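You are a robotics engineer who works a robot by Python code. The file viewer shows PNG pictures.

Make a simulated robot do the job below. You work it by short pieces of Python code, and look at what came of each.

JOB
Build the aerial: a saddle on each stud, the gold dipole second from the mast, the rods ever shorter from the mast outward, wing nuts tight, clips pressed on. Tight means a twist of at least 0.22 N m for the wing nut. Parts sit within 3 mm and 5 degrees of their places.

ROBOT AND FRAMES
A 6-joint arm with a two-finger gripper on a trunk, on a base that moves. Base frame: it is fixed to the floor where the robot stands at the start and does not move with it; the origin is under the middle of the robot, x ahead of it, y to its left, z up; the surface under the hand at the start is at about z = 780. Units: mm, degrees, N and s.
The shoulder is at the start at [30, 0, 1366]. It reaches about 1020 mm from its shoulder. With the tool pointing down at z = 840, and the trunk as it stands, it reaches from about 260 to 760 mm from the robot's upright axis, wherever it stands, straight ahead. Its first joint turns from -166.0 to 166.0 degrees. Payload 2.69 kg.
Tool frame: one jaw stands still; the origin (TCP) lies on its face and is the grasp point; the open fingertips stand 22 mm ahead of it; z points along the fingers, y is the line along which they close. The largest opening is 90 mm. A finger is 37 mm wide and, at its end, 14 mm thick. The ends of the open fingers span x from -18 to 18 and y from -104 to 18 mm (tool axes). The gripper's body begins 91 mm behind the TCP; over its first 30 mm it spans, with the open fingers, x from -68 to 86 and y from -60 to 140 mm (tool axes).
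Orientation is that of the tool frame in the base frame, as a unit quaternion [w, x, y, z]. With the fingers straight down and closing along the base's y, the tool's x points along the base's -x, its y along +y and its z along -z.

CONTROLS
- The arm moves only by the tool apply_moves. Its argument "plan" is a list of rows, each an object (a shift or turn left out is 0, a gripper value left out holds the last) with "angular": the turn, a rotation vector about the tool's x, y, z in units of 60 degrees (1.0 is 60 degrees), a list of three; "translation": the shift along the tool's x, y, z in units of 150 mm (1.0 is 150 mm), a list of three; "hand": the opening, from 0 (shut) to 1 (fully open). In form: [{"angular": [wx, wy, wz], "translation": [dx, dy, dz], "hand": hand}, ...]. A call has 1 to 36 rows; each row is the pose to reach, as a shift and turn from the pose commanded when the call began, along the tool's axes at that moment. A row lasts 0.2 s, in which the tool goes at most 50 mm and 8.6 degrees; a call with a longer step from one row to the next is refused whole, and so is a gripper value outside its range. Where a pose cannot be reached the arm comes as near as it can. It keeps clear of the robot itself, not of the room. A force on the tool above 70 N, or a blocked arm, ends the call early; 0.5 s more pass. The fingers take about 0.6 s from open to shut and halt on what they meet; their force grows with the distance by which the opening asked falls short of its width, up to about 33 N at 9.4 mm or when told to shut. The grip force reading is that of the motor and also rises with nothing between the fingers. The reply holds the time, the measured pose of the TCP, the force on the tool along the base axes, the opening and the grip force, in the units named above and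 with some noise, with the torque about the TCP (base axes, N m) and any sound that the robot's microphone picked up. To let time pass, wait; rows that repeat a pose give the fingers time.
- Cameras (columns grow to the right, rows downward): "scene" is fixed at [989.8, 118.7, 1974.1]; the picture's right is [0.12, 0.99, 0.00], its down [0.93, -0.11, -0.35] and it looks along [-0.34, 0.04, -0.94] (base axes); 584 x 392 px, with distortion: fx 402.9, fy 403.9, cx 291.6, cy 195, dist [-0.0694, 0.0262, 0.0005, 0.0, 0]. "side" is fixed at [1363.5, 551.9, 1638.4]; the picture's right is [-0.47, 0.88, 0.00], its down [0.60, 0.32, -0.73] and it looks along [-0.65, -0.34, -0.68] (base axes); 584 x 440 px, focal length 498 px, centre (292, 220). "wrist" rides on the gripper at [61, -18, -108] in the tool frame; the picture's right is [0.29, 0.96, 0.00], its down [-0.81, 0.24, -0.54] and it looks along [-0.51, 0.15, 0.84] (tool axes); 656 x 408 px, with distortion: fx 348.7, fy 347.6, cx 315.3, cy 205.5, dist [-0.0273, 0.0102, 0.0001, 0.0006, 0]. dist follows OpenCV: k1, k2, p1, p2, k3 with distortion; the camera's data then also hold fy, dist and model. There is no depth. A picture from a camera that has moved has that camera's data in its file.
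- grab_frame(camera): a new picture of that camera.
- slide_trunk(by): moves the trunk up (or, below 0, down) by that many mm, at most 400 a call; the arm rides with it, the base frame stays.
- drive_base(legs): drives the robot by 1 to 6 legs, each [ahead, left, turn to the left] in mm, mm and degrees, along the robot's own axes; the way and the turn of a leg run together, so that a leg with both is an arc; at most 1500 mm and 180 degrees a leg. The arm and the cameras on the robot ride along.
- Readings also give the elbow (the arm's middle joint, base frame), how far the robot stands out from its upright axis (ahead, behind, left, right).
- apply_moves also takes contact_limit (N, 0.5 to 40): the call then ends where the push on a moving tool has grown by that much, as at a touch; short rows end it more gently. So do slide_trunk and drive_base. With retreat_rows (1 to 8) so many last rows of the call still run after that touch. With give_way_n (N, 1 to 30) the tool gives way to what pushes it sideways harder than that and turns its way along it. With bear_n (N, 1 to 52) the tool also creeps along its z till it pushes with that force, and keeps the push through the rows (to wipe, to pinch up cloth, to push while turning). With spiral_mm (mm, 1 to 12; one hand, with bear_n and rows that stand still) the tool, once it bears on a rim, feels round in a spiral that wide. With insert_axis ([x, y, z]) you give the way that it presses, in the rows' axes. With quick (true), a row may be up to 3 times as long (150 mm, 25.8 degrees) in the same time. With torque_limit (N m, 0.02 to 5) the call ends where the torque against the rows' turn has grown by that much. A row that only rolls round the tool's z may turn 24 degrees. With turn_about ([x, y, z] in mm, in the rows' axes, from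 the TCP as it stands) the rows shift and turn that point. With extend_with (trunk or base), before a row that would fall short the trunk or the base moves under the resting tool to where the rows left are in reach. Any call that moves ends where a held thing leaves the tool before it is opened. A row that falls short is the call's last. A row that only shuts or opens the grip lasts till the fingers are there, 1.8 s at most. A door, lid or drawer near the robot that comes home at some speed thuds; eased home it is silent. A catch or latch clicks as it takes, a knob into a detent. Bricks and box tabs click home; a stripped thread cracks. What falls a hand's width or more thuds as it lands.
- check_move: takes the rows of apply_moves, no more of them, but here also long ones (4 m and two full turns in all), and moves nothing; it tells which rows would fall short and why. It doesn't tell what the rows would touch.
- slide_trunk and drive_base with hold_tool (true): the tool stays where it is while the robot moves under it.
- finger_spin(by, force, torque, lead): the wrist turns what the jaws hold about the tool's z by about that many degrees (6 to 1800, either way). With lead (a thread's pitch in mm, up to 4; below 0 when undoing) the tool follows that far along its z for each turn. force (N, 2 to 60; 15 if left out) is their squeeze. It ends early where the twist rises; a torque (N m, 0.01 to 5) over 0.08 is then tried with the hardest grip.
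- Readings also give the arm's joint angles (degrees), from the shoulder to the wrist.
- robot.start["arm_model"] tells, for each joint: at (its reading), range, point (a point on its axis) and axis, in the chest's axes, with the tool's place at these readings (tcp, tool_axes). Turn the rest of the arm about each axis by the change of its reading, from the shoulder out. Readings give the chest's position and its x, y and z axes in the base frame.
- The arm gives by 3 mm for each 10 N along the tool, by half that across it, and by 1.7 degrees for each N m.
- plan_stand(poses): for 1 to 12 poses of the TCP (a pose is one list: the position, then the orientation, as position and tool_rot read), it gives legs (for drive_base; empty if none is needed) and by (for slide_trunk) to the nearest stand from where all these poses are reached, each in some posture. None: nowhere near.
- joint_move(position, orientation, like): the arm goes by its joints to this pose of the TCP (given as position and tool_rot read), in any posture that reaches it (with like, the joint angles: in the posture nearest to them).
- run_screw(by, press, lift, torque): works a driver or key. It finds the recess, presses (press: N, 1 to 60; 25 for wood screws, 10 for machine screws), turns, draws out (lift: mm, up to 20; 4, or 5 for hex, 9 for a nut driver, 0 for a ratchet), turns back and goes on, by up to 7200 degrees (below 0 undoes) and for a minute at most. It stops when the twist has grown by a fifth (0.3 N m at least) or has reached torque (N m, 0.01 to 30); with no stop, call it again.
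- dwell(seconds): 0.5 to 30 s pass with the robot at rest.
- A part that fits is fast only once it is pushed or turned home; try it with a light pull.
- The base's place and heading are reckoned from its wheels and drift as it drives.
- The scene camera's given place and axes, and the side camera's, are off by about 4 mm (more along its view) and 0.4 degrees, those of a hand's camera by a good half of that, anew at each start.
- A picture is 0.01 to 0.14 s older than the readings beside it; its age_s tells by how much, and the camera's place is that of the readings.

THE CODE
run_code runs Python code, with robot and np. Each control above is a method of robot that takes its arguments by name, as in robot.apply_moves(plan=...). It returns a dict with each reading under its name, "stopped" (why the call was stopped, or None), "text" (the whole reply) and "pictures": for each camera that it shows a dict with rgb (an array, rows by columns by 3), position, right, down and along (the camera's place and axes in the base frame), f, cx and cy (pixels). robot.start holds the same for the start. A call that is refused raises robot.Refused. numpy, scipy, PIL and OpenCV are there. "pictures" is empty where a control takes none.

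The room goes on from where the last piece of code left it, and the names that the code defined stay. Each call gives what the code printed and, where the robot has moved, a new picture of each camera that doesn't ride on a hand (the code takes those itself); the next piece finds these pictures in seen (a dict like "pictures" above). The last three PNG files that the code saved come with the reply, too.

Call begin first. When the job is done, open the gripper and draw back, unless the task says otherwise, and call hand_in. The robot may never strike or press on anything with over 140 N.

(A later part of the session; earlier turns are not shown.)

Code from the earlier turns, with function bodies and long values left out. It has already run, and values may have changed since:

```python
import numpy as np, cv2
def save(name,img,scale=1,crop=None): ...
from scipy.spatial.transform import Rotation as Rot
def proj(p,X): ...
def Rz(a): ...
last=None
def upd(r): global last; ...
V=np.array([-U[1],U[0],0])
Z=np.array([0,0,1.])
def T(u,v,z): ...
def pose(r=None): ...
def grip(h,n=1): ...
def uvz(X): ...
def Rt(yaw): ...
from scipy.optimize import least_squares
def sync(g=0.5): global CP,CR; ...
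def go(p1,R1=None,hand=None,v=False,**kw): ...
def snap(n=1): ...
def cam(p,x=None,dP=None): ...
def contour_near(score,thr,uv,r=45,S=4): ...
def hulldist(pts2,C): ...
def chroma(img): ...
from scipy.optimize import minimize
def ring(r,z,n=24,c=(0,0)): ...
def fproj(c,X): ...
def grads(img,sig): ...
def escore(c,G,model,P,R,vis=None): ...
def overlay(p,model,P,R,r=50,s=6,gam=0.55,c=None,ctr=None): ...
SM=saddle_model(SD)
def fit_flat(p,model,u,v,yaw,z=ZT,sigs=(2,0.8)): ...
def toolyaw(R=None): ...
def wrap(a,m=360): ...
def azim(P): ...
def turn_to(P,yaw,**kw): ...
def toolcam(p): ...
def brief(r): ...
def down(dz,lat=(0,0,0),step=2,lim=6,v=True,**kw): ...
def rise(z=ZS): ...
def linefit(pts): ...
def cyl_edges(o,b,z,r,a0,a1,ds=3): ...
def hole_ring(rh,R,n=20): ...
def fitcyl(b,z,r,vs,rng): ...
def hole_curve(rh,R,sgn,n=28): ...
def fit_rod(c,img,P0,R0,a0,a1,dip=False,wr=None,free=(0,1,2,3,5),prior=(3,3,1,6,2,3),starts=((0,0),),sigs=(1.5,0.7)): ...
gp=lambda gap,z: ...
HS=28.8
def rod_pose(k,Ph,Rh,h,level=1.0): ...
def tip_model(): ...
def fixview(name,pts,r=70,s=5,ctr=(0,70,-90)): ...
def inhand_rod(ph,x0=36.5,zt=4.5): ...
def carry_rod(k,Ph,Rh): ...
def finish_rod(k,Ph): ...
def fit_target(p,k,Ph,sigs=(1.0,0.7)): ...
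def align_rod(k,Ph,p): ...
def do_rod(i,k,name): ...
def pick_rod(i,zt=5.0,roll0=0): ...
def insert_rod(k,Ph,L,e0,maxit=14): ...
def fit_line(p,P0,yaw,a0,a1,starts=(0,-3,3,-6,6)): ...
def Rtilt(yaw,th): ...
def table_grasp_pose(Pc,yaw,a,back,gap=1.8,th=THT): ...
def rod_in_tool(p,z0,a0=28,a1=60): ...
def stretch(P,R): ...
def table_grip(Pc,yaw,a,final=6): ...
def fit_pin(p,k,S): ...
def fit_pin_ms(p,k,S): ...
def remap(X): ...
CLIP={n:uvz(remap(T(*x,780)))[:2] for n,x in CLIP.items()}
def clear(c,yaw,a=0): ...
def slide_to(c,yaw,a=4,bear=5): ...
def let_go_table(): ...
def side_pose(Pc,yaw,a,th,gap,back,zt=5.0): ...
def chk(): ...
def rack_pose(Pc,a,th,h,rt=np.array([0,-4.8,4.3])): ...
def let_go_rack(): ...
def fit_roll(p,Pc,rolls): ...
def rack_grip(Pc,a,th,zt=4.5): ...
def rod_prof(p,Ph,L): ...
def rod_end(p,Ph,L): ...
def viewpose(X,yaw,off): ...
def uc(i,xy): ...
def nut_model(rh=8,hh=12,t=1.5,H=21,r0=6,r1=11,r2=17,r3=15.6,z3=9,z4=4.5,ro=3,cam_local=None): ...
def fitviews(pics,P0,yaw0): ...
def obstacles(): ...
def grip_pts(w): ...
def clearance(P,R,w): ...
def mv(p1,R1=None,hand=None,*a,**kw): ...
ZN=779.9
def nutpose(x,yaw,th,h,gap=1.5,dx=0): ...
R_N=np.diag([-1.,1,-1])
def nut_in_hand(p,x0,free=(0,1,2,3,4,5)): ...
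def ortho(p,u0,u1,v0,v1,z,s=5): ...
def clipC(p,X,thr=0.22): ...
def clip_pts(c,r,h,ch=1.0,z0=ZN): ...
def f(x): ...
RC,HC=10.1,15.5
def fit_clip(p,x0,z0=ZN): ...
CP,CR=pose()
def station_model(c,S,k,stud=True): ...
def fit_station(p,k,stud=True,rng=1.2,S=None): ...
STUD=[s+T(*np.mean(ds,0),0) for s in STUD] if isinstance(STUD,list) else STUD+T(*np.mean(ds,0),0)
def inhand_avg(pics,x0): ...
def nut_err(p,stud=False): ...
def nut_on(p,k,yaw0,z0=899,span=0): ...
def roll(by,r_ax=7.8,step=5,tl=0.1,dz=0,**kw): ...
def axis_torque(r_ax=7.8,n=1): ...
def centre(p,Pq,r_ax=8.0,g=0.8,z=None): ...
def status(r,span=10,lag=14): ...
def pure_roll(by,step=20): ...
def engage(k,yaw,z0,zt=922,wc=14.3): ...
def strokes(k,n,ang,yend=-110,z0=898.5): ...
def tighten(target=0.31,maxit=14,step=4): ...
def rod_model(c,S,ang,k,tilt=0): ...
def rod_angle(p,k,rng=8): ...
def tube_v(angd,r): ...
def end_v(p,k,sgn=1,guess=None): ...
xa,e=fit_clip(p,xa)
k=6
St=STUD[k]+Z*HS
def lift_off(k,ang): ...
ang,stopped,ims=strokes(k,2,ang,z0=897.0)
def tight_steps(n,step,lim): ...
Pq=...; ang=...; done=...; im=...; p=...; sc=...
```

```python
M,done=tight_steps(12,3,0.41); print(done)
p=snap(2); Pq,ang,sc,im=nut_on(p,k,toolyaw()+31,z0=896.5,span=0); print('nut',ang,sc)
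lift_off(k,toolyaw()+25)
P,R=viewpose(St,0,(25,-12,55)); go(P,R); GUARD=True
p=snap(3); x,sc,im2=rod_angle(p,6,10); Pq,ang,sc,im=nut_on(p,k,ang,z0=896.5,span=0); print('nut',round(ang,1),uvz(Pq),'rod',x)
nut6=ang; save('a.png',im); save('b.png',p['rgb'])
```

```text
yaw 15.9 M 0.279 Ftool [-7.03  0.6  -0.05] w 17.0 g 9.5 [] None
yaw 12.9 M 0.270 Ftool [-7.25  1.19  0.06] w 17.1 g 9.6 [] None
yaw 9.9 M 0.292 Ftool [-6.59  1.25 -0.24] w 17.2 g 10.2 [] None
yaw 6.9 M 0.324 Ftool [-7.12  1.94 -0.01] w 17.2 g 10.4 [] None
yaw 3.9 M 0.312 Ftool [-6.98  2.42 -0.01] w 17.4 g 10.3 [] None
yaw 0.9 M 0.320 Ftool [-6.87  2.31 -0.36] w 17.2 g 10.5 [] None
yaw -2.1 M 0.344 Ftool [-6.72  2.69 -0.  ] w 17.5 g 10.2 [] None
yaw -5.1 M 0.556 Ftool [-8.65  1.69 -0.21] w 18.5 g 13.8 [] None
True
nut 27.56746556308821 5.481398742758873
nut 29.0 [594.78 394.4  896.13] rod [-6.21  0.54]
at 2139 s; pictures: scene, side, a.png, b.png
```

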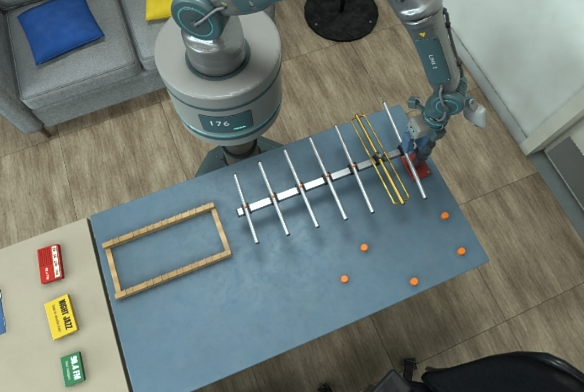

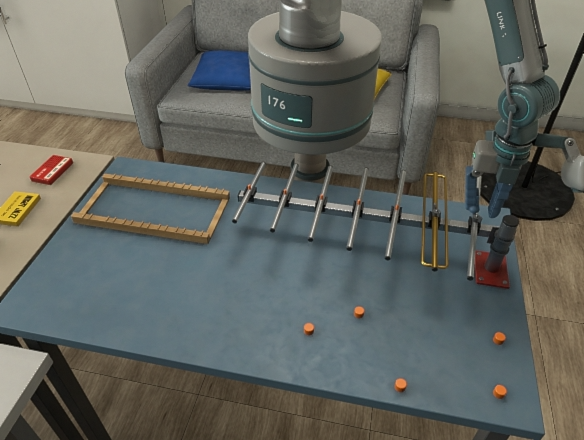

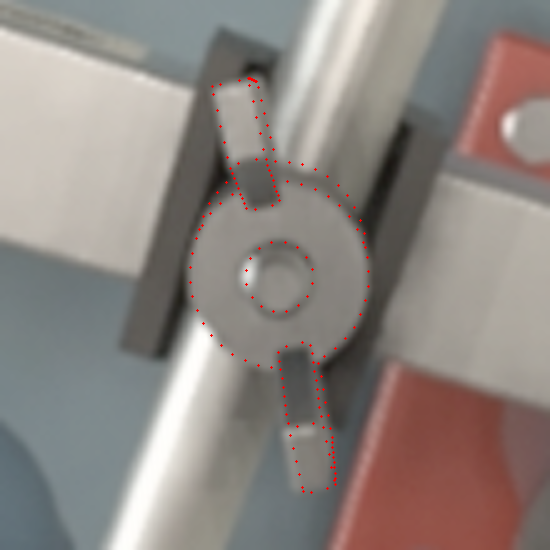

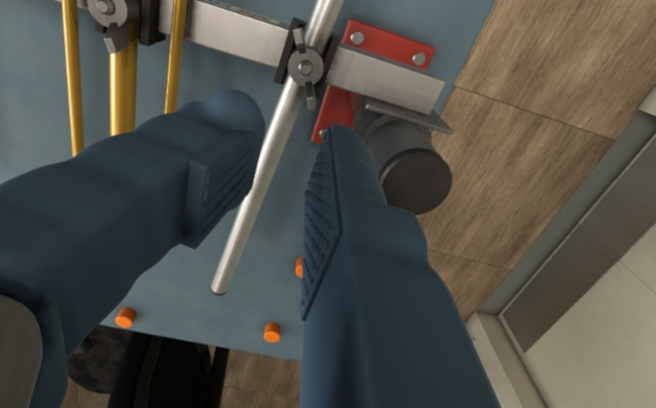

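```python
RR=125; u0=uvz(STUD[6])[0]-RR; v0=uvz(STUD[6])[1]+(RR+18.5)*np.tan(np.radians(6.2))+6
mv(CP*[1,1,0]+Z*985,hand=0); go(T(u0,v0+5,985),Rt(0)); go(T(u0,v0+5,945))
p=snap(2); print(end_v(p,6,-1)); save('a.png',p['rgb'])
GUARD=False
r=mv(T(u0,v0+5,909.5),step=4,contact_limit=4,v=True)
p=snap(2); print('start',end_v(p,6,-1))
for i in range(20):
    r=mv(CP-V*1.5,step=0.5,contact_limit=9); p=snap(2)
    a=end_v(p,6,-1); print(f"v {uvz(p['P'])[1]:.1f} F {uvz(last['mean force'])} rod {a:.2f}",[l for l in r['text'].split('\n') if 'sound' in l])
    if a>-0.3 or abs(uvz(last['mean force'])[1])>6 or uvz(p['P'])[1]<uvz(STUD[6])[1]+3: break
save('b.png',p['rgb'])
mv(CP+V*4,step=1,contact_limit=5); p=snap(2); print('released',end_v(p,6,-1))
mv(CP*[1,1,0]+Z*985,step=8,contact_limit=5); GUARD=True; sync(1)
```

```text
-6.350000000000006
t=2146.7 uvz=(471.1,419.6,909.8) Fuvz=(-0.4,0.5,0.2) M=[0.01, 0.03, -0.02] w=0.1 g=25.7
start -6.150000000000007
v 417.1 F [0.27 0.1  0.05] rod -5.65 []
v 416.9 F [ 0.1   0.08 -0.07] rod -5.95 []
v 415.6 F [ 0.19 -0.2   0.16] rod -6.20 []
v 412.3 F [-0.43  0.07 -0.11] rod -5.55 []
v 411.7 F [ 0.23  0.43 -0.33] rod -5.35 []
v 410.8 F [-0.21 -0.37  0.32] rod -4.90 []
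v 410.0 F [-0.12  0.4   0.07] rod -4.60 []
v 408.1 F [-0.03  0.06  0.39] rod -3.80 []
v 407.6 F [ 0.16  0.24 -0.08] rod -3.65 []
v 404.6 F [-0.27  0.08 -0.05] rod -2.40 []
v 403.4 F [-0.13 -0.24 -0.05] rod -1.90 []
v 401.7 F [-0.16 -0.14  0.04] rod -1.20 []
v 400.3 F [-0.08 -0.33  0.02] rod -0.60 []
v 398.9 F [ 0.09  0.01 -0.21] rod -0.05 []
released -0.5000000000000266
at 2175 s; pictures: scene, side, a.png, b.png
```

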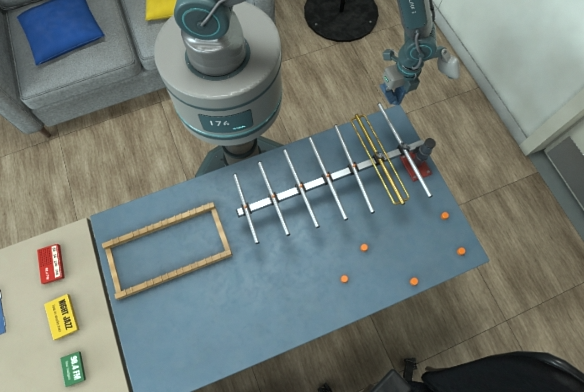

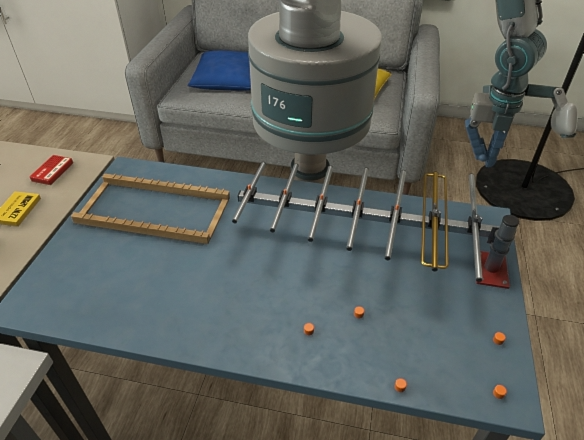

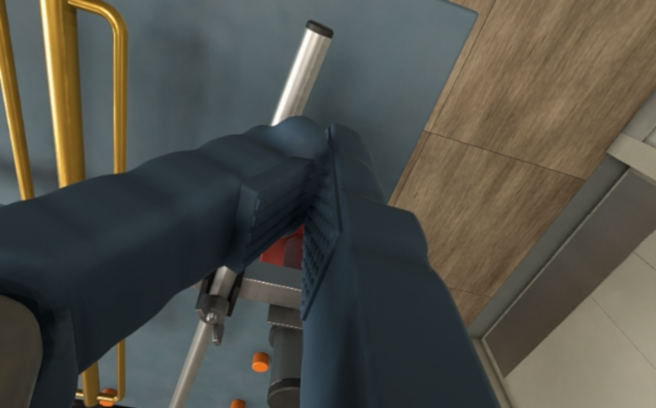

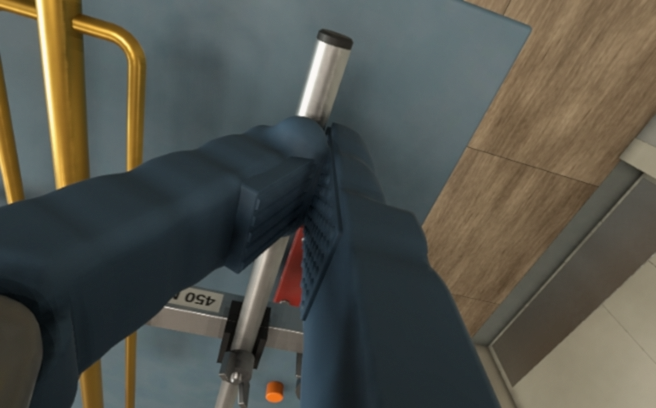

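```python
P,R=viewpose(St,0,(25,-12,55)); go(P+Z*15,R,hand=21/90); go(P,R)
p=snap(3); x,sc,im2=rod_angle(p,6,10); Pq,ang,sc,im=nut_on(p,k,nut6,z0=896.3,span=0); print('nut',round(ang,1),'was',round(nut6,1),uvz(Pq),'rod',x)
GUARD=False
ang=engage(k,ang,896.3)
r=roll(20,r_ax=8.1,step=4,tl=0)
for i in range(9):
    r=roll(2.2,r_ax=8.1,step=1.1,tl=0); snd=[l for l in r['text'].split('\n') if 'sound' in l]
    M,Ft=axis_torque(n=3); p=snap(2); Pq,a2,sc,im=nut_on(p,k,ang,z0=896.3)
    print(f"yaw {toolyaw():.1f} nut {a2:.1f} M {M:.3f} Ftool {Ft} w {last['width']} g {last['grasp_force']}",snd,r['stopped'])
    if M>0.35 or snd: break
lift_off(k,ang)
P,R=viewpose(St,0,(25,-12,55)); go(P,R); GUARD=True
p=snap(3); x,sc,im2=rod_angle(p,6,10); Pq,ang,sc,im=nut_on(p,k,ang,z0=896.3,span=0); print('nut',round(ang,1),uvz(Pq),'rod',x)
xs,sc=fit_flat(p,SM,*uvz(STUD[6])[:2],0,z=STUD[6][2]-10,sigs=(1.2,0.8)); print('saddle',xs,sc)
save('a.png',p['rgb'])
```

```text
nut 31.0 was 29.0 [596.93 393.4  896.47] rod [ 0.38 -0.17]
above: nut [596.9  393.41 896.53] 30.0 5.78
yaw 8.7 nut 30.1 M 0.037 Ftool [-0.42 -1.29 -0.47] w 14.3 g 1.6 [] None
yaw 6.5 nut 31.3 M 0.089 Ftool [-1.9  -1.03 -1.04] w 15.1 g 2.8 [] None
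yaw 4.3 nut 30.2 M 0.159 Ftool [-1.86 -0.28 -1.22] w 15.6 g 5.5 [] None
yaw 2.1 nut 27.9 M 0.182 Ftool [-1.93 -0.75 -1.38] w 16.0 g 6.6 [] None
yaw -0.1 nut 27.8 M 0.281 Ftool [-5.04 -0.12 -0.58] w 16.7 g 8.0 [] None
yaw -2.3 nut 27.8 M 0.447 Ftool [-2.48  1.78 -0.78] w 17.1 g 10.9 [] None
nut 28.8 [594.92 394.   895.89] rod [-1.3   0.15]
saddle [594.58 393.82   0.52] 5.600523886056607
at 2209 s; pictures: scene, side, a.png
```

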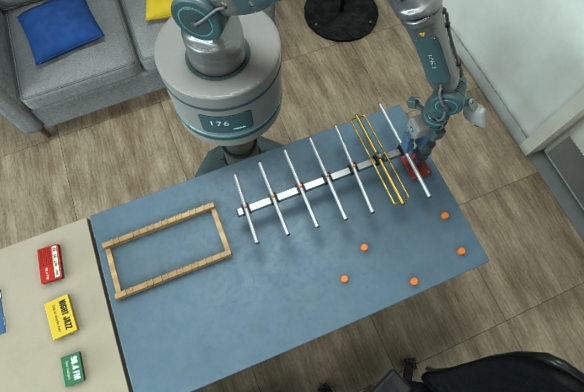

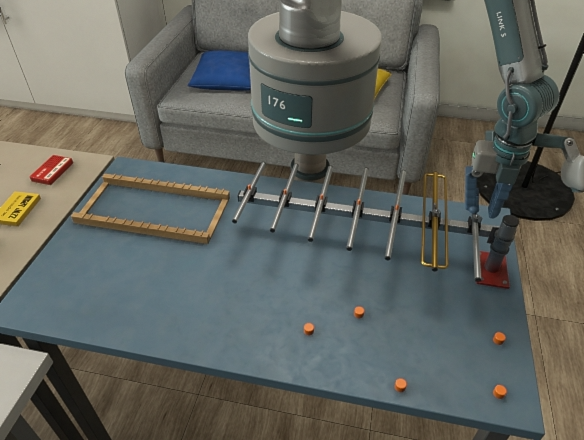

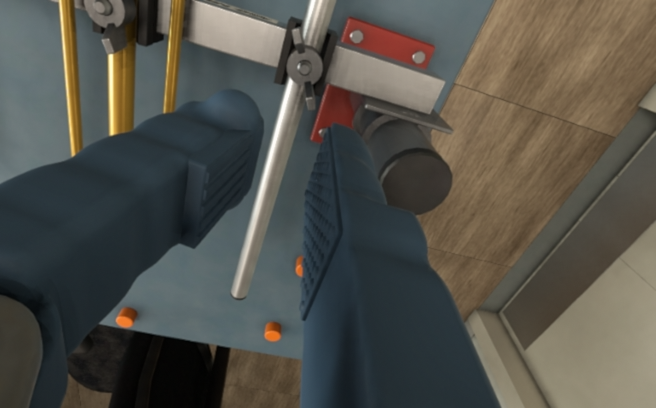

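```python
def clippose(x,yaw,th,h,gap=1.5):
    R=Rtilt(yaw,th); R0=Rt(yaw)
    E=T(x[0],x[1],ZN+h)+R0[:,1]*(RC+14*np.tan(np.radians(-th))+gap)
    return E-R[:,2]*22,R
CT=-4
def hover_clip(x,yaw):
    P,R=clippose(x,yaw,CT,32)
    rise(985); turn_to(P*[1,1,0]+Z*985,yaw); go(P+Z*10,R,hand=30/90); go(P,R)
    p=snap(2); x,e=fit_clip(p,x); print('clip',x,round(e,2)); assert e<0.9
    return x,p
xc,p=hover_clip(CLIP['b'],-90)
CM=([],np.vstack([ring(RC,0.5,30),ring(RC-1,HC,30)]))
save('a.png',p['rgb']); save('b.png',overlay(p,CM,T(*xc,ZN),np.eye(3),50,6,0.8))
```

```text
clip [813.69 173.81] 0.44
at 2216 s; pictures: scene, side, a.png, b.png
```

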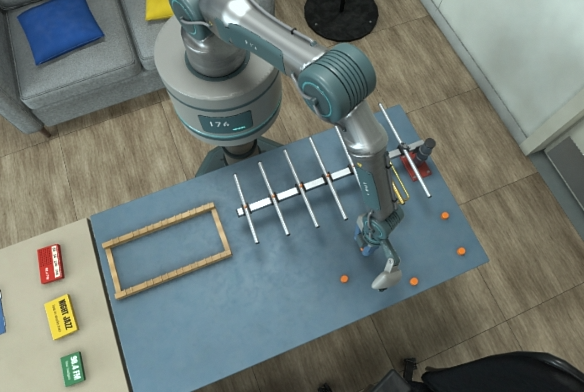

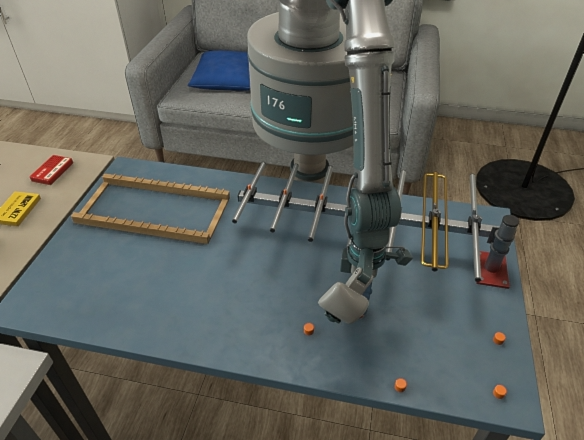

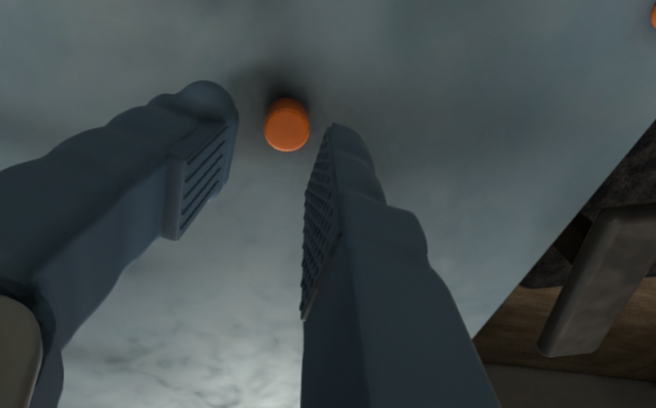

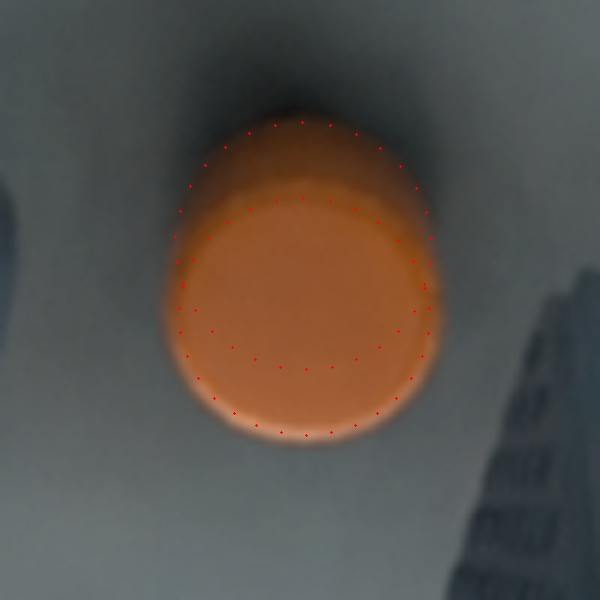

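```python
CPTS=clip_pts(np.zeros(3),RC,HC,z0=0)
def clip_in_hand(p,x0=(0,-9.5,21.3,2,0),zfix=True):
    c=toolcam(p); x0=np.array(x0,float)
    C=contour_near(chroma(p['rgb']),0.22,fproj(c,np.array([[x0[0],x0[1],x0[2]-10]]))[0],50)
    def PR(x): return np.array(x[:3]),Rot.from_rotvec([x[3],x[4],0],degrees=True).as_matrix()@R_N
    def f(x):
        Pb,Rb=PR(x); d=hulldist(fproj(c,Pb+CPTS@Rb.T),C)
        return np.r_[d,(x[2]-x0[2])*(6 if zfix else 0.3),x[4]*0.8]
    s=least_squares(f,x0,loss='cauchy',f_scale=0.5); Pb,Rb=PR(s.x)
    return s.x,np.median(np.abs(s.fun)),overlay(p,CM,Pb,Rb,55,5,0.8,c=c,ctr=Pb-[0,0,10])
def pick_clip(x,yaw):
    P,R=clippose(x,yaw,CT,7,gap=2.2)
    r=mv(P,R,hand=26/90,step=5,contact_limit=3); assert not r['stopped']
    p=snap(2); x,e=fit_clip(p,x); print('clip',x,round(e,2))
    P,R=clippose(x,yaw,CT,0,gap=1.5); e=(P-p['P'])*[1,1,0]
    r=down(p['P'][2]-P[2]+2,e,step=1.0,lim=2,v=False)
    for i in range(3):
        p=snap(2)
        if last['mean force'][2]>0.6: break
        r=down(0.8,step=0.4,lim=2,v=False)
    p=snap(2); x,e=fit_clip(p,x); cb=p['R'].T@(T(*x,ZN)-p['P']); print(brief(last),'clip bottom in tool',cb)
    assert abs(cb[0])<2.5 and -14.5<cb[1]<-9.7 and p['P'][2]<803.3
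    for w in(22,16,10): r=grip(w/90)
    print(brief(r))
    r=mv(CP+Z*6,step=1.5)
    p=snap(3); xi,e,im=clip_in_hand(p,(cb[0],-10,21.0,3,0)); print('in hand',xi,e,brief(last))
    return xi,im,p
xi,im,p=pick_clip(xc,-90)
save('a.png',im)
```

```text
clip [812.56 174.66] 0.79
t=2223.9 uvz=(826.0,174.0,802.0) Fuvz=(-1.1,1.2,1.6) M=[0.0, 0.01, -0.01] w=26.0 g=0.0 clip bottom in tool [  0.33 -13.24  21.4 ]
t=2226.1 uvz=(823.8,174.3,802.2) Fuvz=(0.0,0.0,0.9) M=[0.0, 0.03, 0.03] w=18.2 g=33.3
in hand [-0.55 -9.56 24.62  5.25  8.04] 0.3257242277645105 t=2227.7 uvz=(824.3,173.2,807.8) Fuvz=(-0.4,0.1,-0.1) M=[-0.02, -0.02, -0.01] w=18.2 g=32.4
at 2228 s; pictures: scene, side, a.png
```

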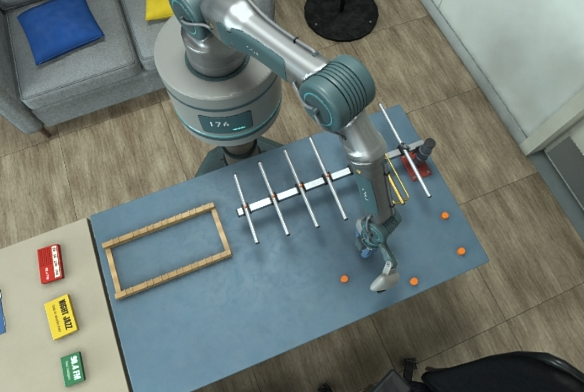

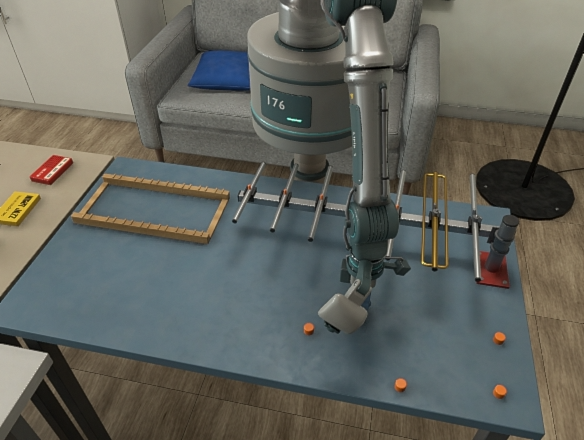

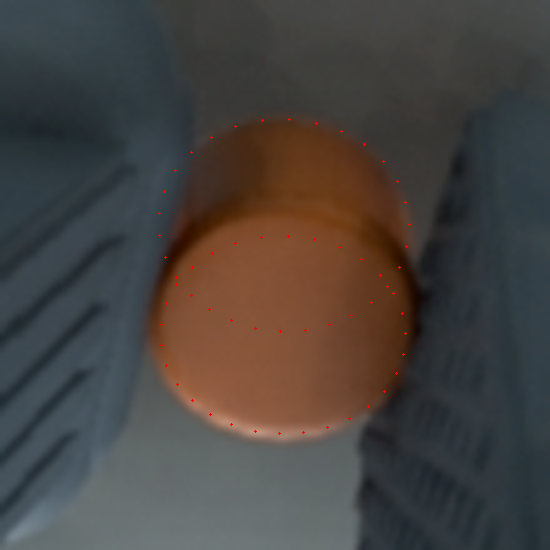

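```python
def clip_model(c,Pb,Rb,r=10.0,h=15.3,ch=0.8):
    o=Rb.T@(c['position']-Pb); d=o[:2]/np.linalg.norm(o[:2])
    b=ring(r,0.3,60); b=b[b[:,:2]@d>3]
    t=ring(r-0.3,h-0.3,60); far=t[t[:,:2]@d<-1]; near=t[t[:,:2]@d>2]
    return [],np.vstack([b,far,near])
def clip_in_hand(p,x0=(0,-9.5,21.3,3,0),sz=0.4,sp=1.5):
    c=toolcam(p); x0=np.array(x0,float); best=None
    def PR(x):
        Rb=Rot.from_rotvec([x[3]*3,x[4]*3,0],degrees=True).as_matrix()@R_N; return np.array(x[:3]),Rb
    y0=x0/[1,1,1,3,3]; m=clip_model(c,*PR(y0)); v=np.ones(len(m[1]),bool); Gs=[grads(p['rgb'],s) for s in(1.3,0.8)]
    for dx in(0,1.2,-1.2):
        x=y0+[dx,0,0,0,0]
        for sig,G in zip((1.3,0.8),Gs):
            o=minimize(lambda x:-escore(c,G,m,*PR(x),v)+0.02*((x[2]-y0[2])/sz)**2+0.02*(x[4]*3/sp)**2,x,method='Nelder-Mead',options=dict(initial_simplex=np.vstack([x,x+np.eye(5)*0.4*sig]),xatol=0.02,fatol=1e-4,maxfev=1500)); x=o.x
        if best is None or o.fun<best.fun: best=o
    Pb,Rb=PR(best.x)
    return best.x*[1,1,1,3,3],-best.fun,overlay(p,m,Pb,Rb,55,5,0.8,c=c,ctr=Pb-[0,0,10])
xi,sc,im=clip_in_hand(p); print(xi,sc)
xi2,sc,im2=clip_in_hand(p,sz=3,sp=6); print(xi2,sc)
mv(CP*[1,1,0]+Z*900,step=20); mv(CP*[1,1,0]+Z*985,Rt(-90)); p=snap(3)
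xi,sc,im3=clip_in_hand(p); print(xi,sc)
save('a.png',np.hstack([im,im2,im3]))
```

```text
[-0.06 -9.54 21.63  3.86  3.61] 5.477754892793595
[-0.36 -9.46 22.79  4.02  4.65] 5.687274093682477
[-0.17 -9.52 21.6   3.53 -2.86] 6.146680192899031
at 2231 s; pictures: scene, side, a.png
```

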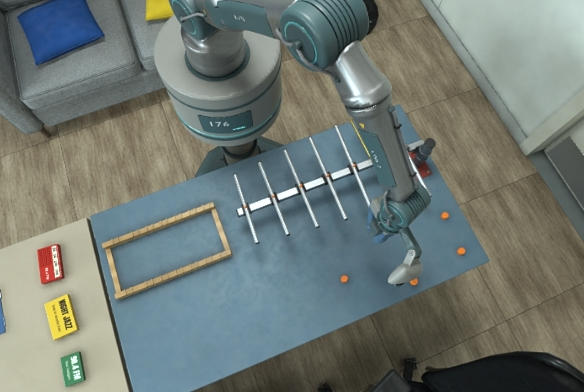

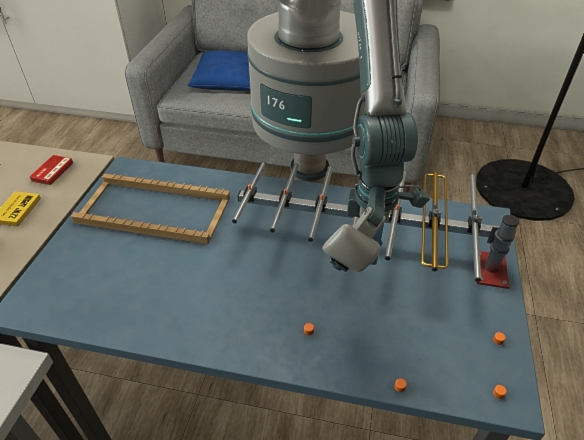

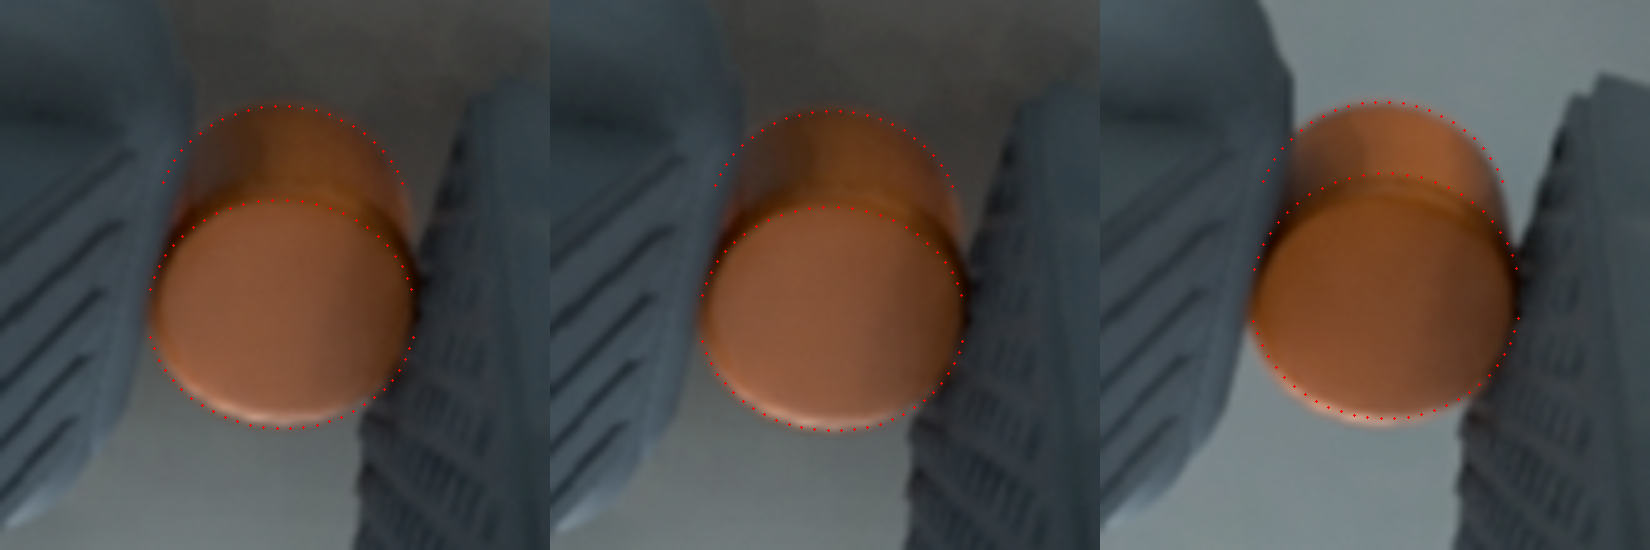

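```python
def over_pin(k,Pc,tilt,yaw=0):
    global St,GUARD
    St=STUD[k]+Z*HS; GUARD=True
    P,R=viewpose(St,yaw,(22,-9,60)); turn_to(P*[1,1,0]+Z*985,yaw); go(P,R)
    p=snap(3); d,sc,im0=fit_station(p,k,rng=2); d2,e2=fit_pin(p,k,STUD[k]); print('station',d,round(sc,2),'pin',d2,round(e2,2),'rod',rod_angle(p,k)[0],last['joint angles'])
    assert np.linalg.norm(d-d2)<1.6
    STUD[k]=STUD[k]+T(*((d+d2)/2),0)*0.8; St=STUD[k]+Z*HS
    GUARD=False
    R=Rtilt(yaw,-tilt); P=St-R@Pc
    go(P+Z*25,R); go(P+Z*5,R); p=snap(3); e,d,im=nut_err(p); print('to go',e,d,last['joint angles'])
    return p,e,np.hstack([im0,im])
k=4; Pn=np.array([-0.1,-9.5,21.6])
p,e,im=over_pin(k,Pn,3.7)
save('a.png',im); save('b.png',p['rgb'])
```

```text
station [-0.48  0.36] 7.07 pin [-0.67  0.96] 0.19 rod [-3.52  0.77] [-52.9, 44.6, 0.0, 117.6, -1.0, 17.5, 38.2]
to go [ 0.25  0.45 -4.34] [ 0.6  -0.19] [-52.9, 48.0, 0.0, 120.9, 18.2, 9.3, 19.2]
at 2239 s; pictures: scene, side, a.png, b.png
```

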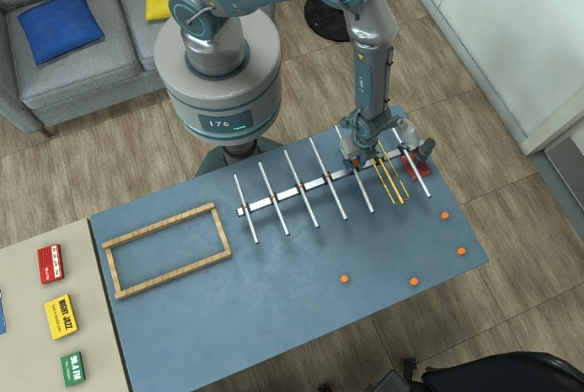

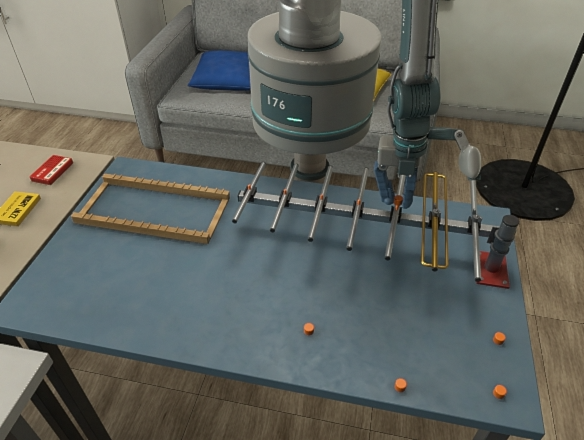

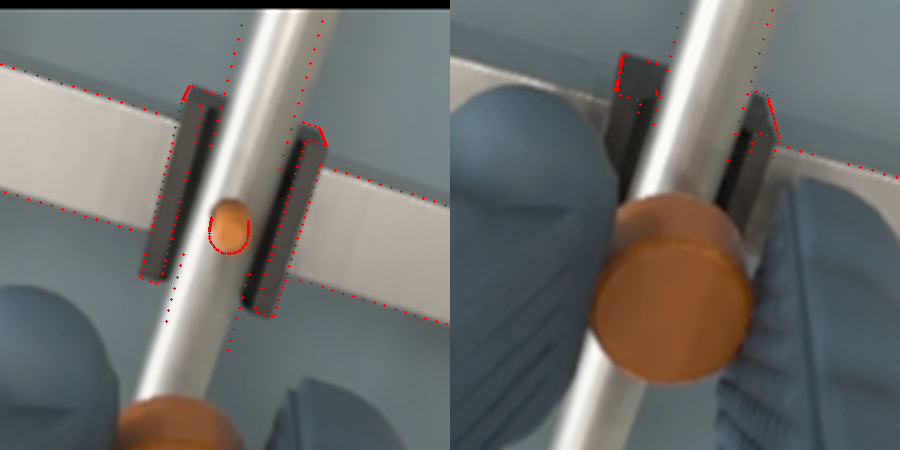

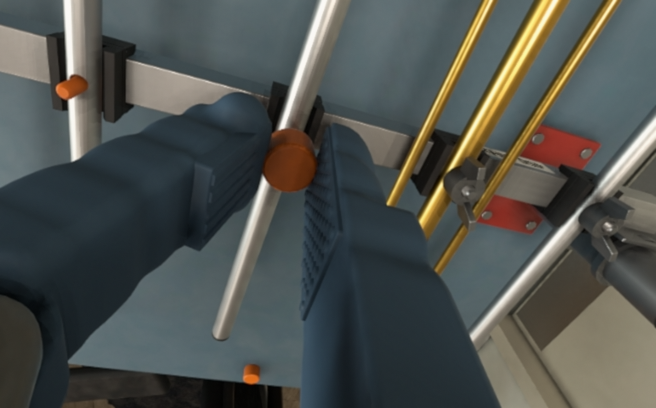

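```python
def sounds(r): return [l for l in r['text'].split('\n') if 'sound' in l or 'click' in l or 'heard' in l]
lat=T(e[0],e[1],0)*0.7
for i in range(14):
    r=down(2.0 if e[2]<8 else 1.5,lat,step=0.5,lim=3.5,v=False); s=sounds(r)
    p=snap(2); e,d,im=nut_err(p); F=np.array(last['mean force']); print(e,brief(last),bool(r['stopped']),s)
    lat=np.clip(F*[1,1,0]*0.2,-0.5,0.5) if np.linalg.norm(F[:2])>0.9 else (np.clip(T(e[0],e[1],0)*0.5,-.5,.5) if e[2]<1.5 else np.zeros(3))
    if F[2]>4 or s or e[2]>14: break
xi,sc,im=clip_in_hand(p); print(xi,sc)
save('a.png',im)
```

```text
[ 0.25 -0.3  -2.73] t=2240.3 uvz=(596.3,231.6,934.8) Fuvz=(-0.2,0.3,-0.3) M=[-0.06, -0.02, 0.0] w=18.3 g=32.7 False []
[0.33 0.9  0.73] t=2242.0 uvz=(596.7,232.6,931.4) Fuvz=(-0.2,0.2,-0.3) M=[0.02, -0.03, 0.0] w=18.3 g=32.3 False []
[0.4  0.6  2.03] t=2243.8 uvz=(594.8,231.8,930.5) Fuvz=(0.3,0.2,-0.3) M=[-0.01, 0.03, 0.01] w=18.3 g=33.0 False []
[0.08 1.08 3.39] t=2245.5 uvz=(596.3,232.4,928.0) Fuvz=(2.2,-0.4,1.9) M=[-0.03, -0.05, 0.03] w=18.3 g=32.6 False []
[-0.39  1.37  5.68] t=2247.1 uvz=(596.8,231.6,926.8) Fuvz=(1.2,-0.7,0.0) M=[-0.01, -0.05, 0.0] w=18.3 g=33.4 False []
[-0.35  1.38  7.13] t=2248.8 uvz=(596.4,232.6,924.6) Fuvz=(0.4,-0.6,0.3) M=[0.0, -0.03, 0.01] w=18.3 g=33.1 False []
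[-0.24  1.54  9.66] t=2250.5 uvz=(596.8,231.6,922.7) Fuvz=(0.9,-0.5,-0.4) M=[-0.02, -0.03, 0.06] w=18.3 g=32.8 False []
[-0.16  1.35 10.7 ] t=2252.1 uvz=(597.8,231.8,920.9) Fuvz=(1.0,-0.2,-0.1) M=[-0.03, 0.02, 0.02] w=18.3 g=32.4 False []
[-0.42  1.77 12.02] t=2253.8 uvz=(598.0,232.1,920.2) Fuvz=(0.2,-1.4,-0.9) M=[0.02, -0.03, -0.03] w=18.3 g=32.9 True ['heard: snap']
[-0.05 -9.43 21.38  1.85 -2.2 ] 6.123621691926097
at 2254 s; pictures: scene, side, a.png
```

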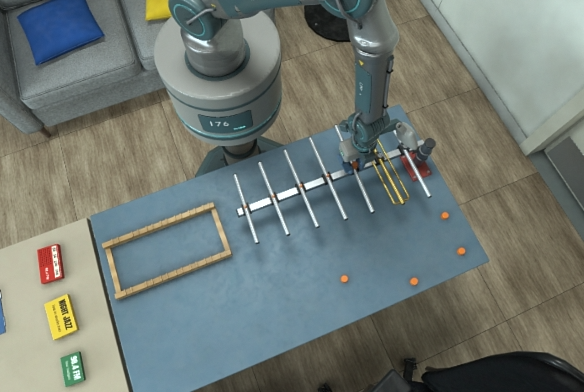

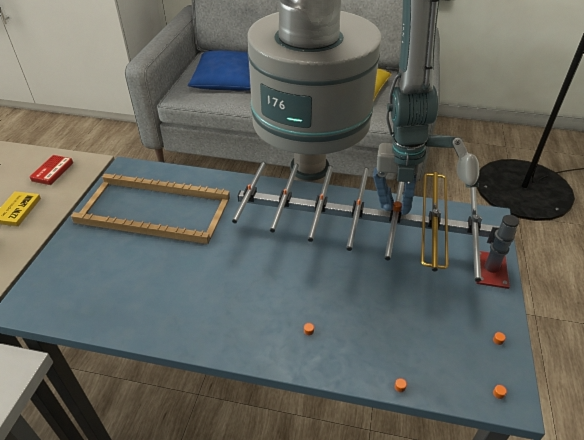

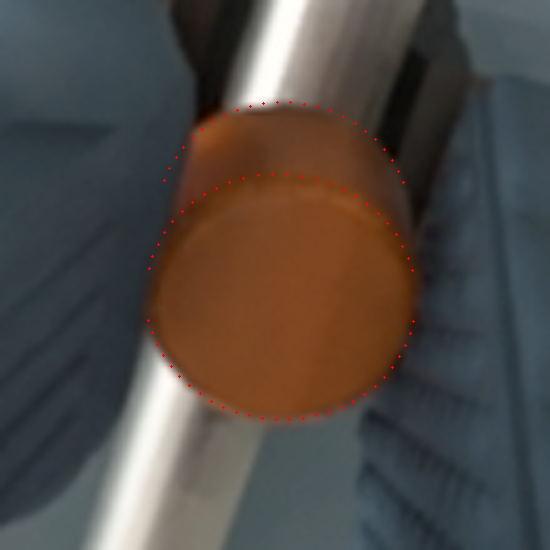

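```python
def press_and_try():
    for i in range(4):
        r=down(1.2,(0,0,0),step=0.4,lim=8,v=False); s=sounds(r); p=snap(1); print(' press',round(p['P'][2],1),uvz(last['mean force']),s)
        if last['mean force'][2]>6: break
    z0=p['P'][2]; held=False
    for i in range(5):
        r=down(-1.2,(0,0,0),step=0.4,lim=12,v=False); s=sounds(r); p=snap(1); print(' pull',round(p['P'][2],1),uvz(last['mean force']),s)
        if last['mean force'][2]<-3: held=True; break
        if p['P'][2]>z0+3: break
    r=down(1.2,(0,0,0),step=0.4,lim=6,v=False); p=snap(1); print(' rest',round(p['P'][2],1),uvz(last['mean force']),sounds(r))
    return held
held=press_and_try(); print(held)
```

```text
press 920.1 [-0.18 -1.79  0.2 ] []
 press 920.1 [-0.34 -1.58  3.69] []
 press 919.6 [-0.86 -1.18 10.16] []
 pull 919.5 [-0.5  -0.5   7.25] []
 pull 919.5 [-0.25 -3.62  1.56] []
 pull 919.6 [ 0.25 -4.04 -1.83] []
 pull 919.6 [-0.07 -4.11 -4.77] []
 rest 919.6 [-0.31 -4.35 -1.63] []
True
at 2266 s; pictures: scene, side
```

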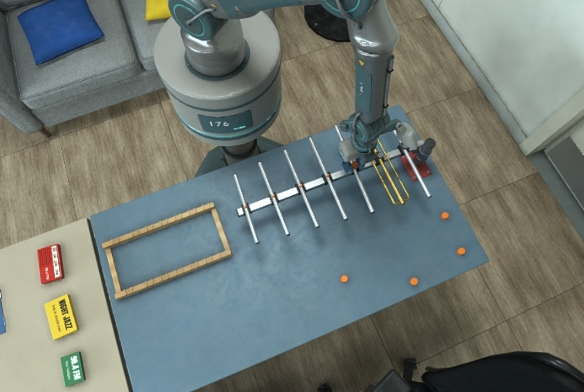

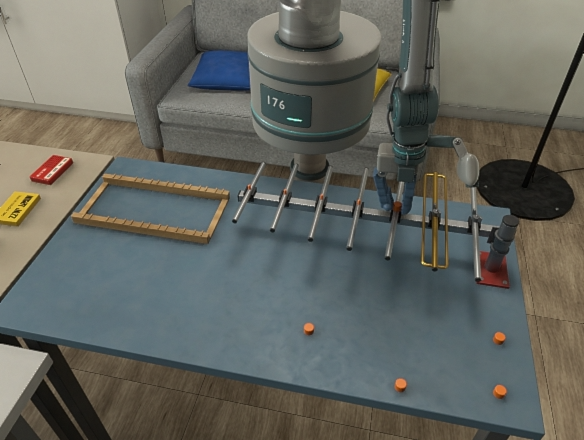

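```python
def let_go(k):
    global GUARD
    r=grip(27/90); r=mv(CP+CR[:,1]*2.5,step=1)
    r=mv(CP*[1,1,0]+Z*965,step=5,contact_limit=8); assert not r['stopped']; sync(0.8); GUARD=True
    p=snap(2); C=clipC(p,STUD[k]+Z*24)
    s=least_squares(lambda x:hulldist(proj(cam(p),clip_pts(STUD[k]+T(x[0],x[1],0),RC,HC,z0=STUD[k][2]+16)),C),[0,0],loss='soft_l1',f_scale=0.4)
    print('clip off the pin by',s.x,'rod',rod_angle(p,k)[0]); return p
p=let_go(4); save('b.png',p['rgb'])
xc,p=hover_clip(xa,-90)
xi,im,p=pick_clip(xc,-90)
save('a.png',im)
```

```text
clip off the pin by [ 0.86 -0.11] rod [-3.34 -0.06]
clip [876.53  79.01] 0.39
clip [876.14  80.59] 0.72
t=2285.2 uvz=(886.0,81.2,802.4) Fuvz=(0.2,-0.0,1.8) M=[0.02, -0.05, 0.01] w=25.9 g=0.1 clip bottom in tool [ -1.27 -12.42  21.7 ]
t=2286.9 uvz=(886.0,81.2,802.4) Fuvz=(0.3,-0.6,2.1) M=[0.01, -0.01, -0.01] w=18.5 g=32.9
in hand [-1.37 -9.11 20.99 -0.26 -0.14] 5.451075455528641 t=2288.5 uvz=(887.2,80.9,805.4) Fuvz=(0.6,0.1,0.2) M=[0.01, -0.01, -0.02] w=18.5 g=33.3
at 2289 s; pictures: scene, side, b.png, a.png
```

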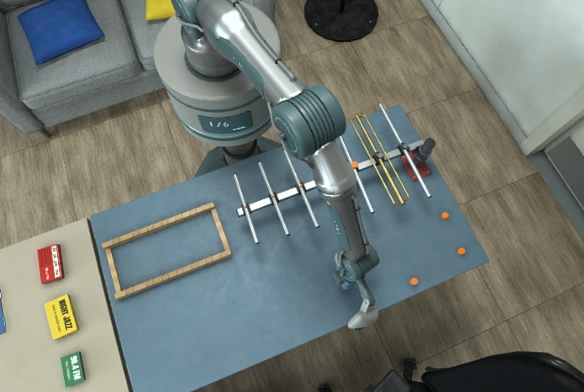

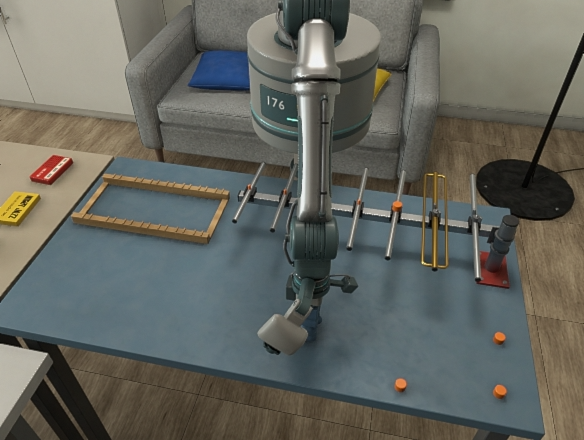

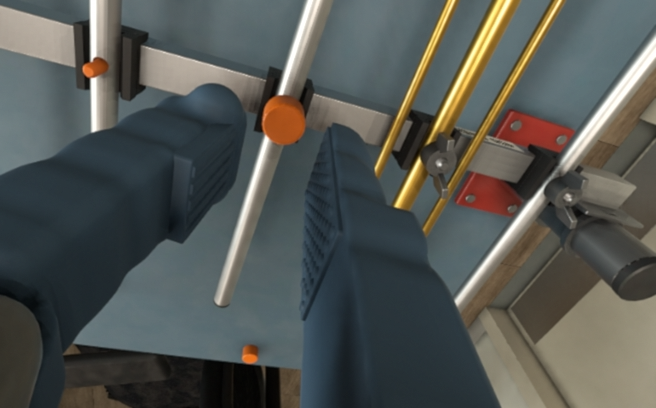

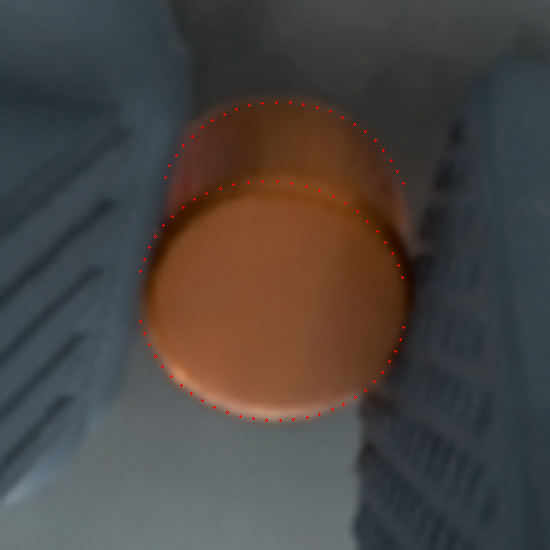

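```python
def base_to(u,v):
    global CP,CR
    assert CP[2]>975
    xyh=last['robot x, y, heading']; d=Rz(-xyh[2])[:2,:2]@(T(u,v,0)[:2]-xyh[:2])
    r=upd(robot.drive_base(legs=[[float(d[0]),float(d[1]),0]],contact_limit=15)); CP,CR=pose(); sync(1.0)
    print('base',uvz(np.r_[r['robot x, y, heading'][:2],0])[:2],r['robot x, y, heading'][2],r['stopped'],sounds(r)); assert not r['stopped']
def clip_avg(pics,xi):
    o=np.array([clip_in_hand(q,(xi[0],-9.5,21.4,2.5,0))[0] for q in pics]); print('in hand',o.round(1).tolist()); return np.median(o,0)
mv(CP*[1,1,0]+Z*900,step=20); mv(CP*[1,1,0]+Z*990,Rt(-90)); p1=snap(3)
base_to(100,100); p2=snap(3)
turn_to(CP*[1,1,0]+Z*990,0); p3=snap(3)
xi=clip_avg([p1,p2,p3],xi)
k=3; Pn=np.array([xi[0],xi[1],21.5])
p,e,im=over_pin(k,Pn,np.clip(xi[3],0,4))
save('a.png',im)
```

```text
base [103.72  97.65] -0.6 None []
in hand [[-1.5, -9.6, 21.6, 3.1, -2.9], [-1.5, -9.6, 21.5, 3.1, -3.1], [-1.3, -9.6, 21.5, 2.7, -0.6]]
station [ 1.68 -3.03] 7.15 pin [ 1.38 -2.58] 0.25 rod [5.78 0.51] [-22.6, 45.9, 0.0, 113.9, 0.2, 19.8, 6.8]
to go [-0.12  0.2  -5.51] [-0.06  0.06] [-21.0, 48.9, 0.0, 116.8, 12.8, 14.1, -7.0]
at 2307 s; pictures: scene, side, a.png
```

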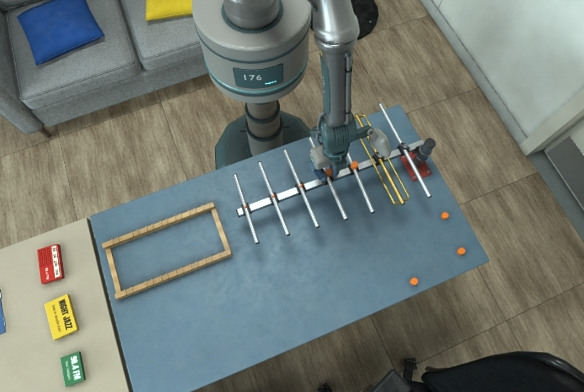

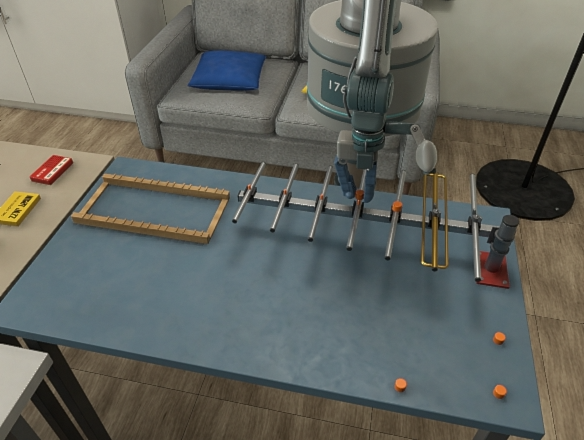

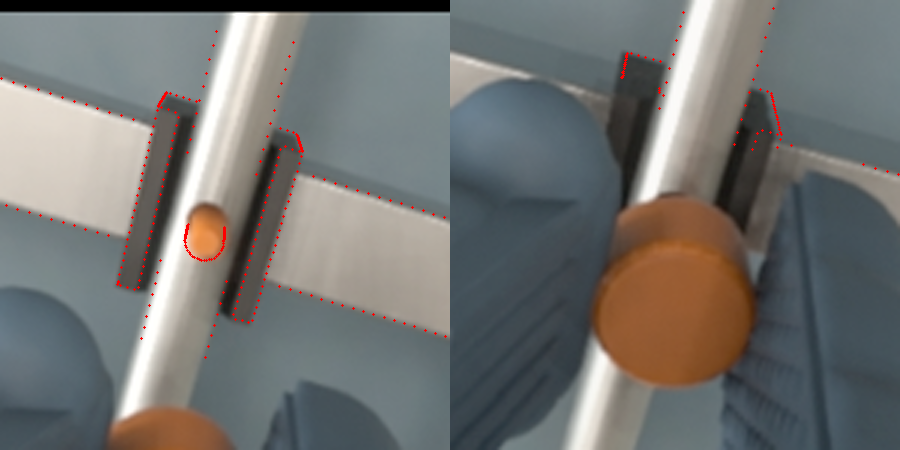

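```python
def put_clip(k,e):
    lat=T(e[0],e[1],0)*0.7; snapped=False; stuck=0
    for i in range(16):
        z0=e[2]
        r=down(2.0 if e[2]<8 else 1.5,lat,step=0.5,lim=3.5,v=False); s=sounds(r)
        p=snap(2); e,d,im=nut_err(p); F=np.array(last['mean force']); print(e,'F',uvz(F),'w',last['width'],bool(r['stopped']),s)
        lat=np.clip(F*[1,1,0]*0.2,-0.5,0.5) if np.linalg.norm(F[:2])>0.9 else (np.clip(T(e[0],e[1],0)*0.5,-.5,.5) if e[2]<1.5 else np.zeros(3))
        if s: snapped=True; break
        if F[2]>(4 if e[2]<9 else 12) or e[2]>15: break
    return snapped,p
snapped,p=put_clip(k,e)
if snapped:
    held=press_and_try(); print('held',held)
    if held: p=let_go(k)
save('a.png',p['rgb'])
```

```text
[ 1.14 -0.53 -4.88] F [-0.15 -0.28  0.1 ] w 18.5 False []
[ 0.09 -0.4  -2.43] F [ 0.18 -0.45 -0.05] w 18.5 False []
[ 0.32 -0.06 -0.41] F [ 0.29 -0.23 -0.31] w 18.5 False []
[ 0.22 -1.23  2.56] F [-0.23 -0.05 -0.24] w 18.5 False []
[ 0.81 -0.59  2.1 ] F [ 0.15 -0.18  1.17] w 18.5 True []
[ 0.18 -0.02  1.85] F [-0.08  0.07 -0.1 ] w 18.5 True []
[ 0.2  -0.07  2.28] F [ 0.5  -0.29  0.33] w 18.5 False []
[-0.54  0.28  6.36] F [ 2.64 -1.92  0.37] w 18.5 False []
[-0.61  0.47  7.89] F [ 1.34 -0.87  0.  ] w 18.5 False []
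[-0.4   0.56  8.99] F [ 0.07 -0.51 -0.23] w 18.5 False []
[-0.13  0.61  9.63] F [ 0.42 -0.58  0.01] w 18.5 False []
[-0.77  0.66 12.84] F [ 0.6  -0.94  0.06] w 18.5 False ['heard: snap']
 press 918.9 [ 0.52 -0.82  3.87] []
 press 919.3 [ 0.41 -0.08  6.4 ] []
 pull 919.3 [1.03 0.25 1.06] []
 pull 919.3 [1.59 0.3  1.4 ] []
 pull 919.3 [ 4.03 -1.14 -5.35] []
 rest 919.3 [ 1.77 -0.44 -1.96] []
held True
clip off the pin by [ 1.37 -0.8 ] rod [-1.59 -0.82]
at 2341 s; pictures: scene, side, a.png
```

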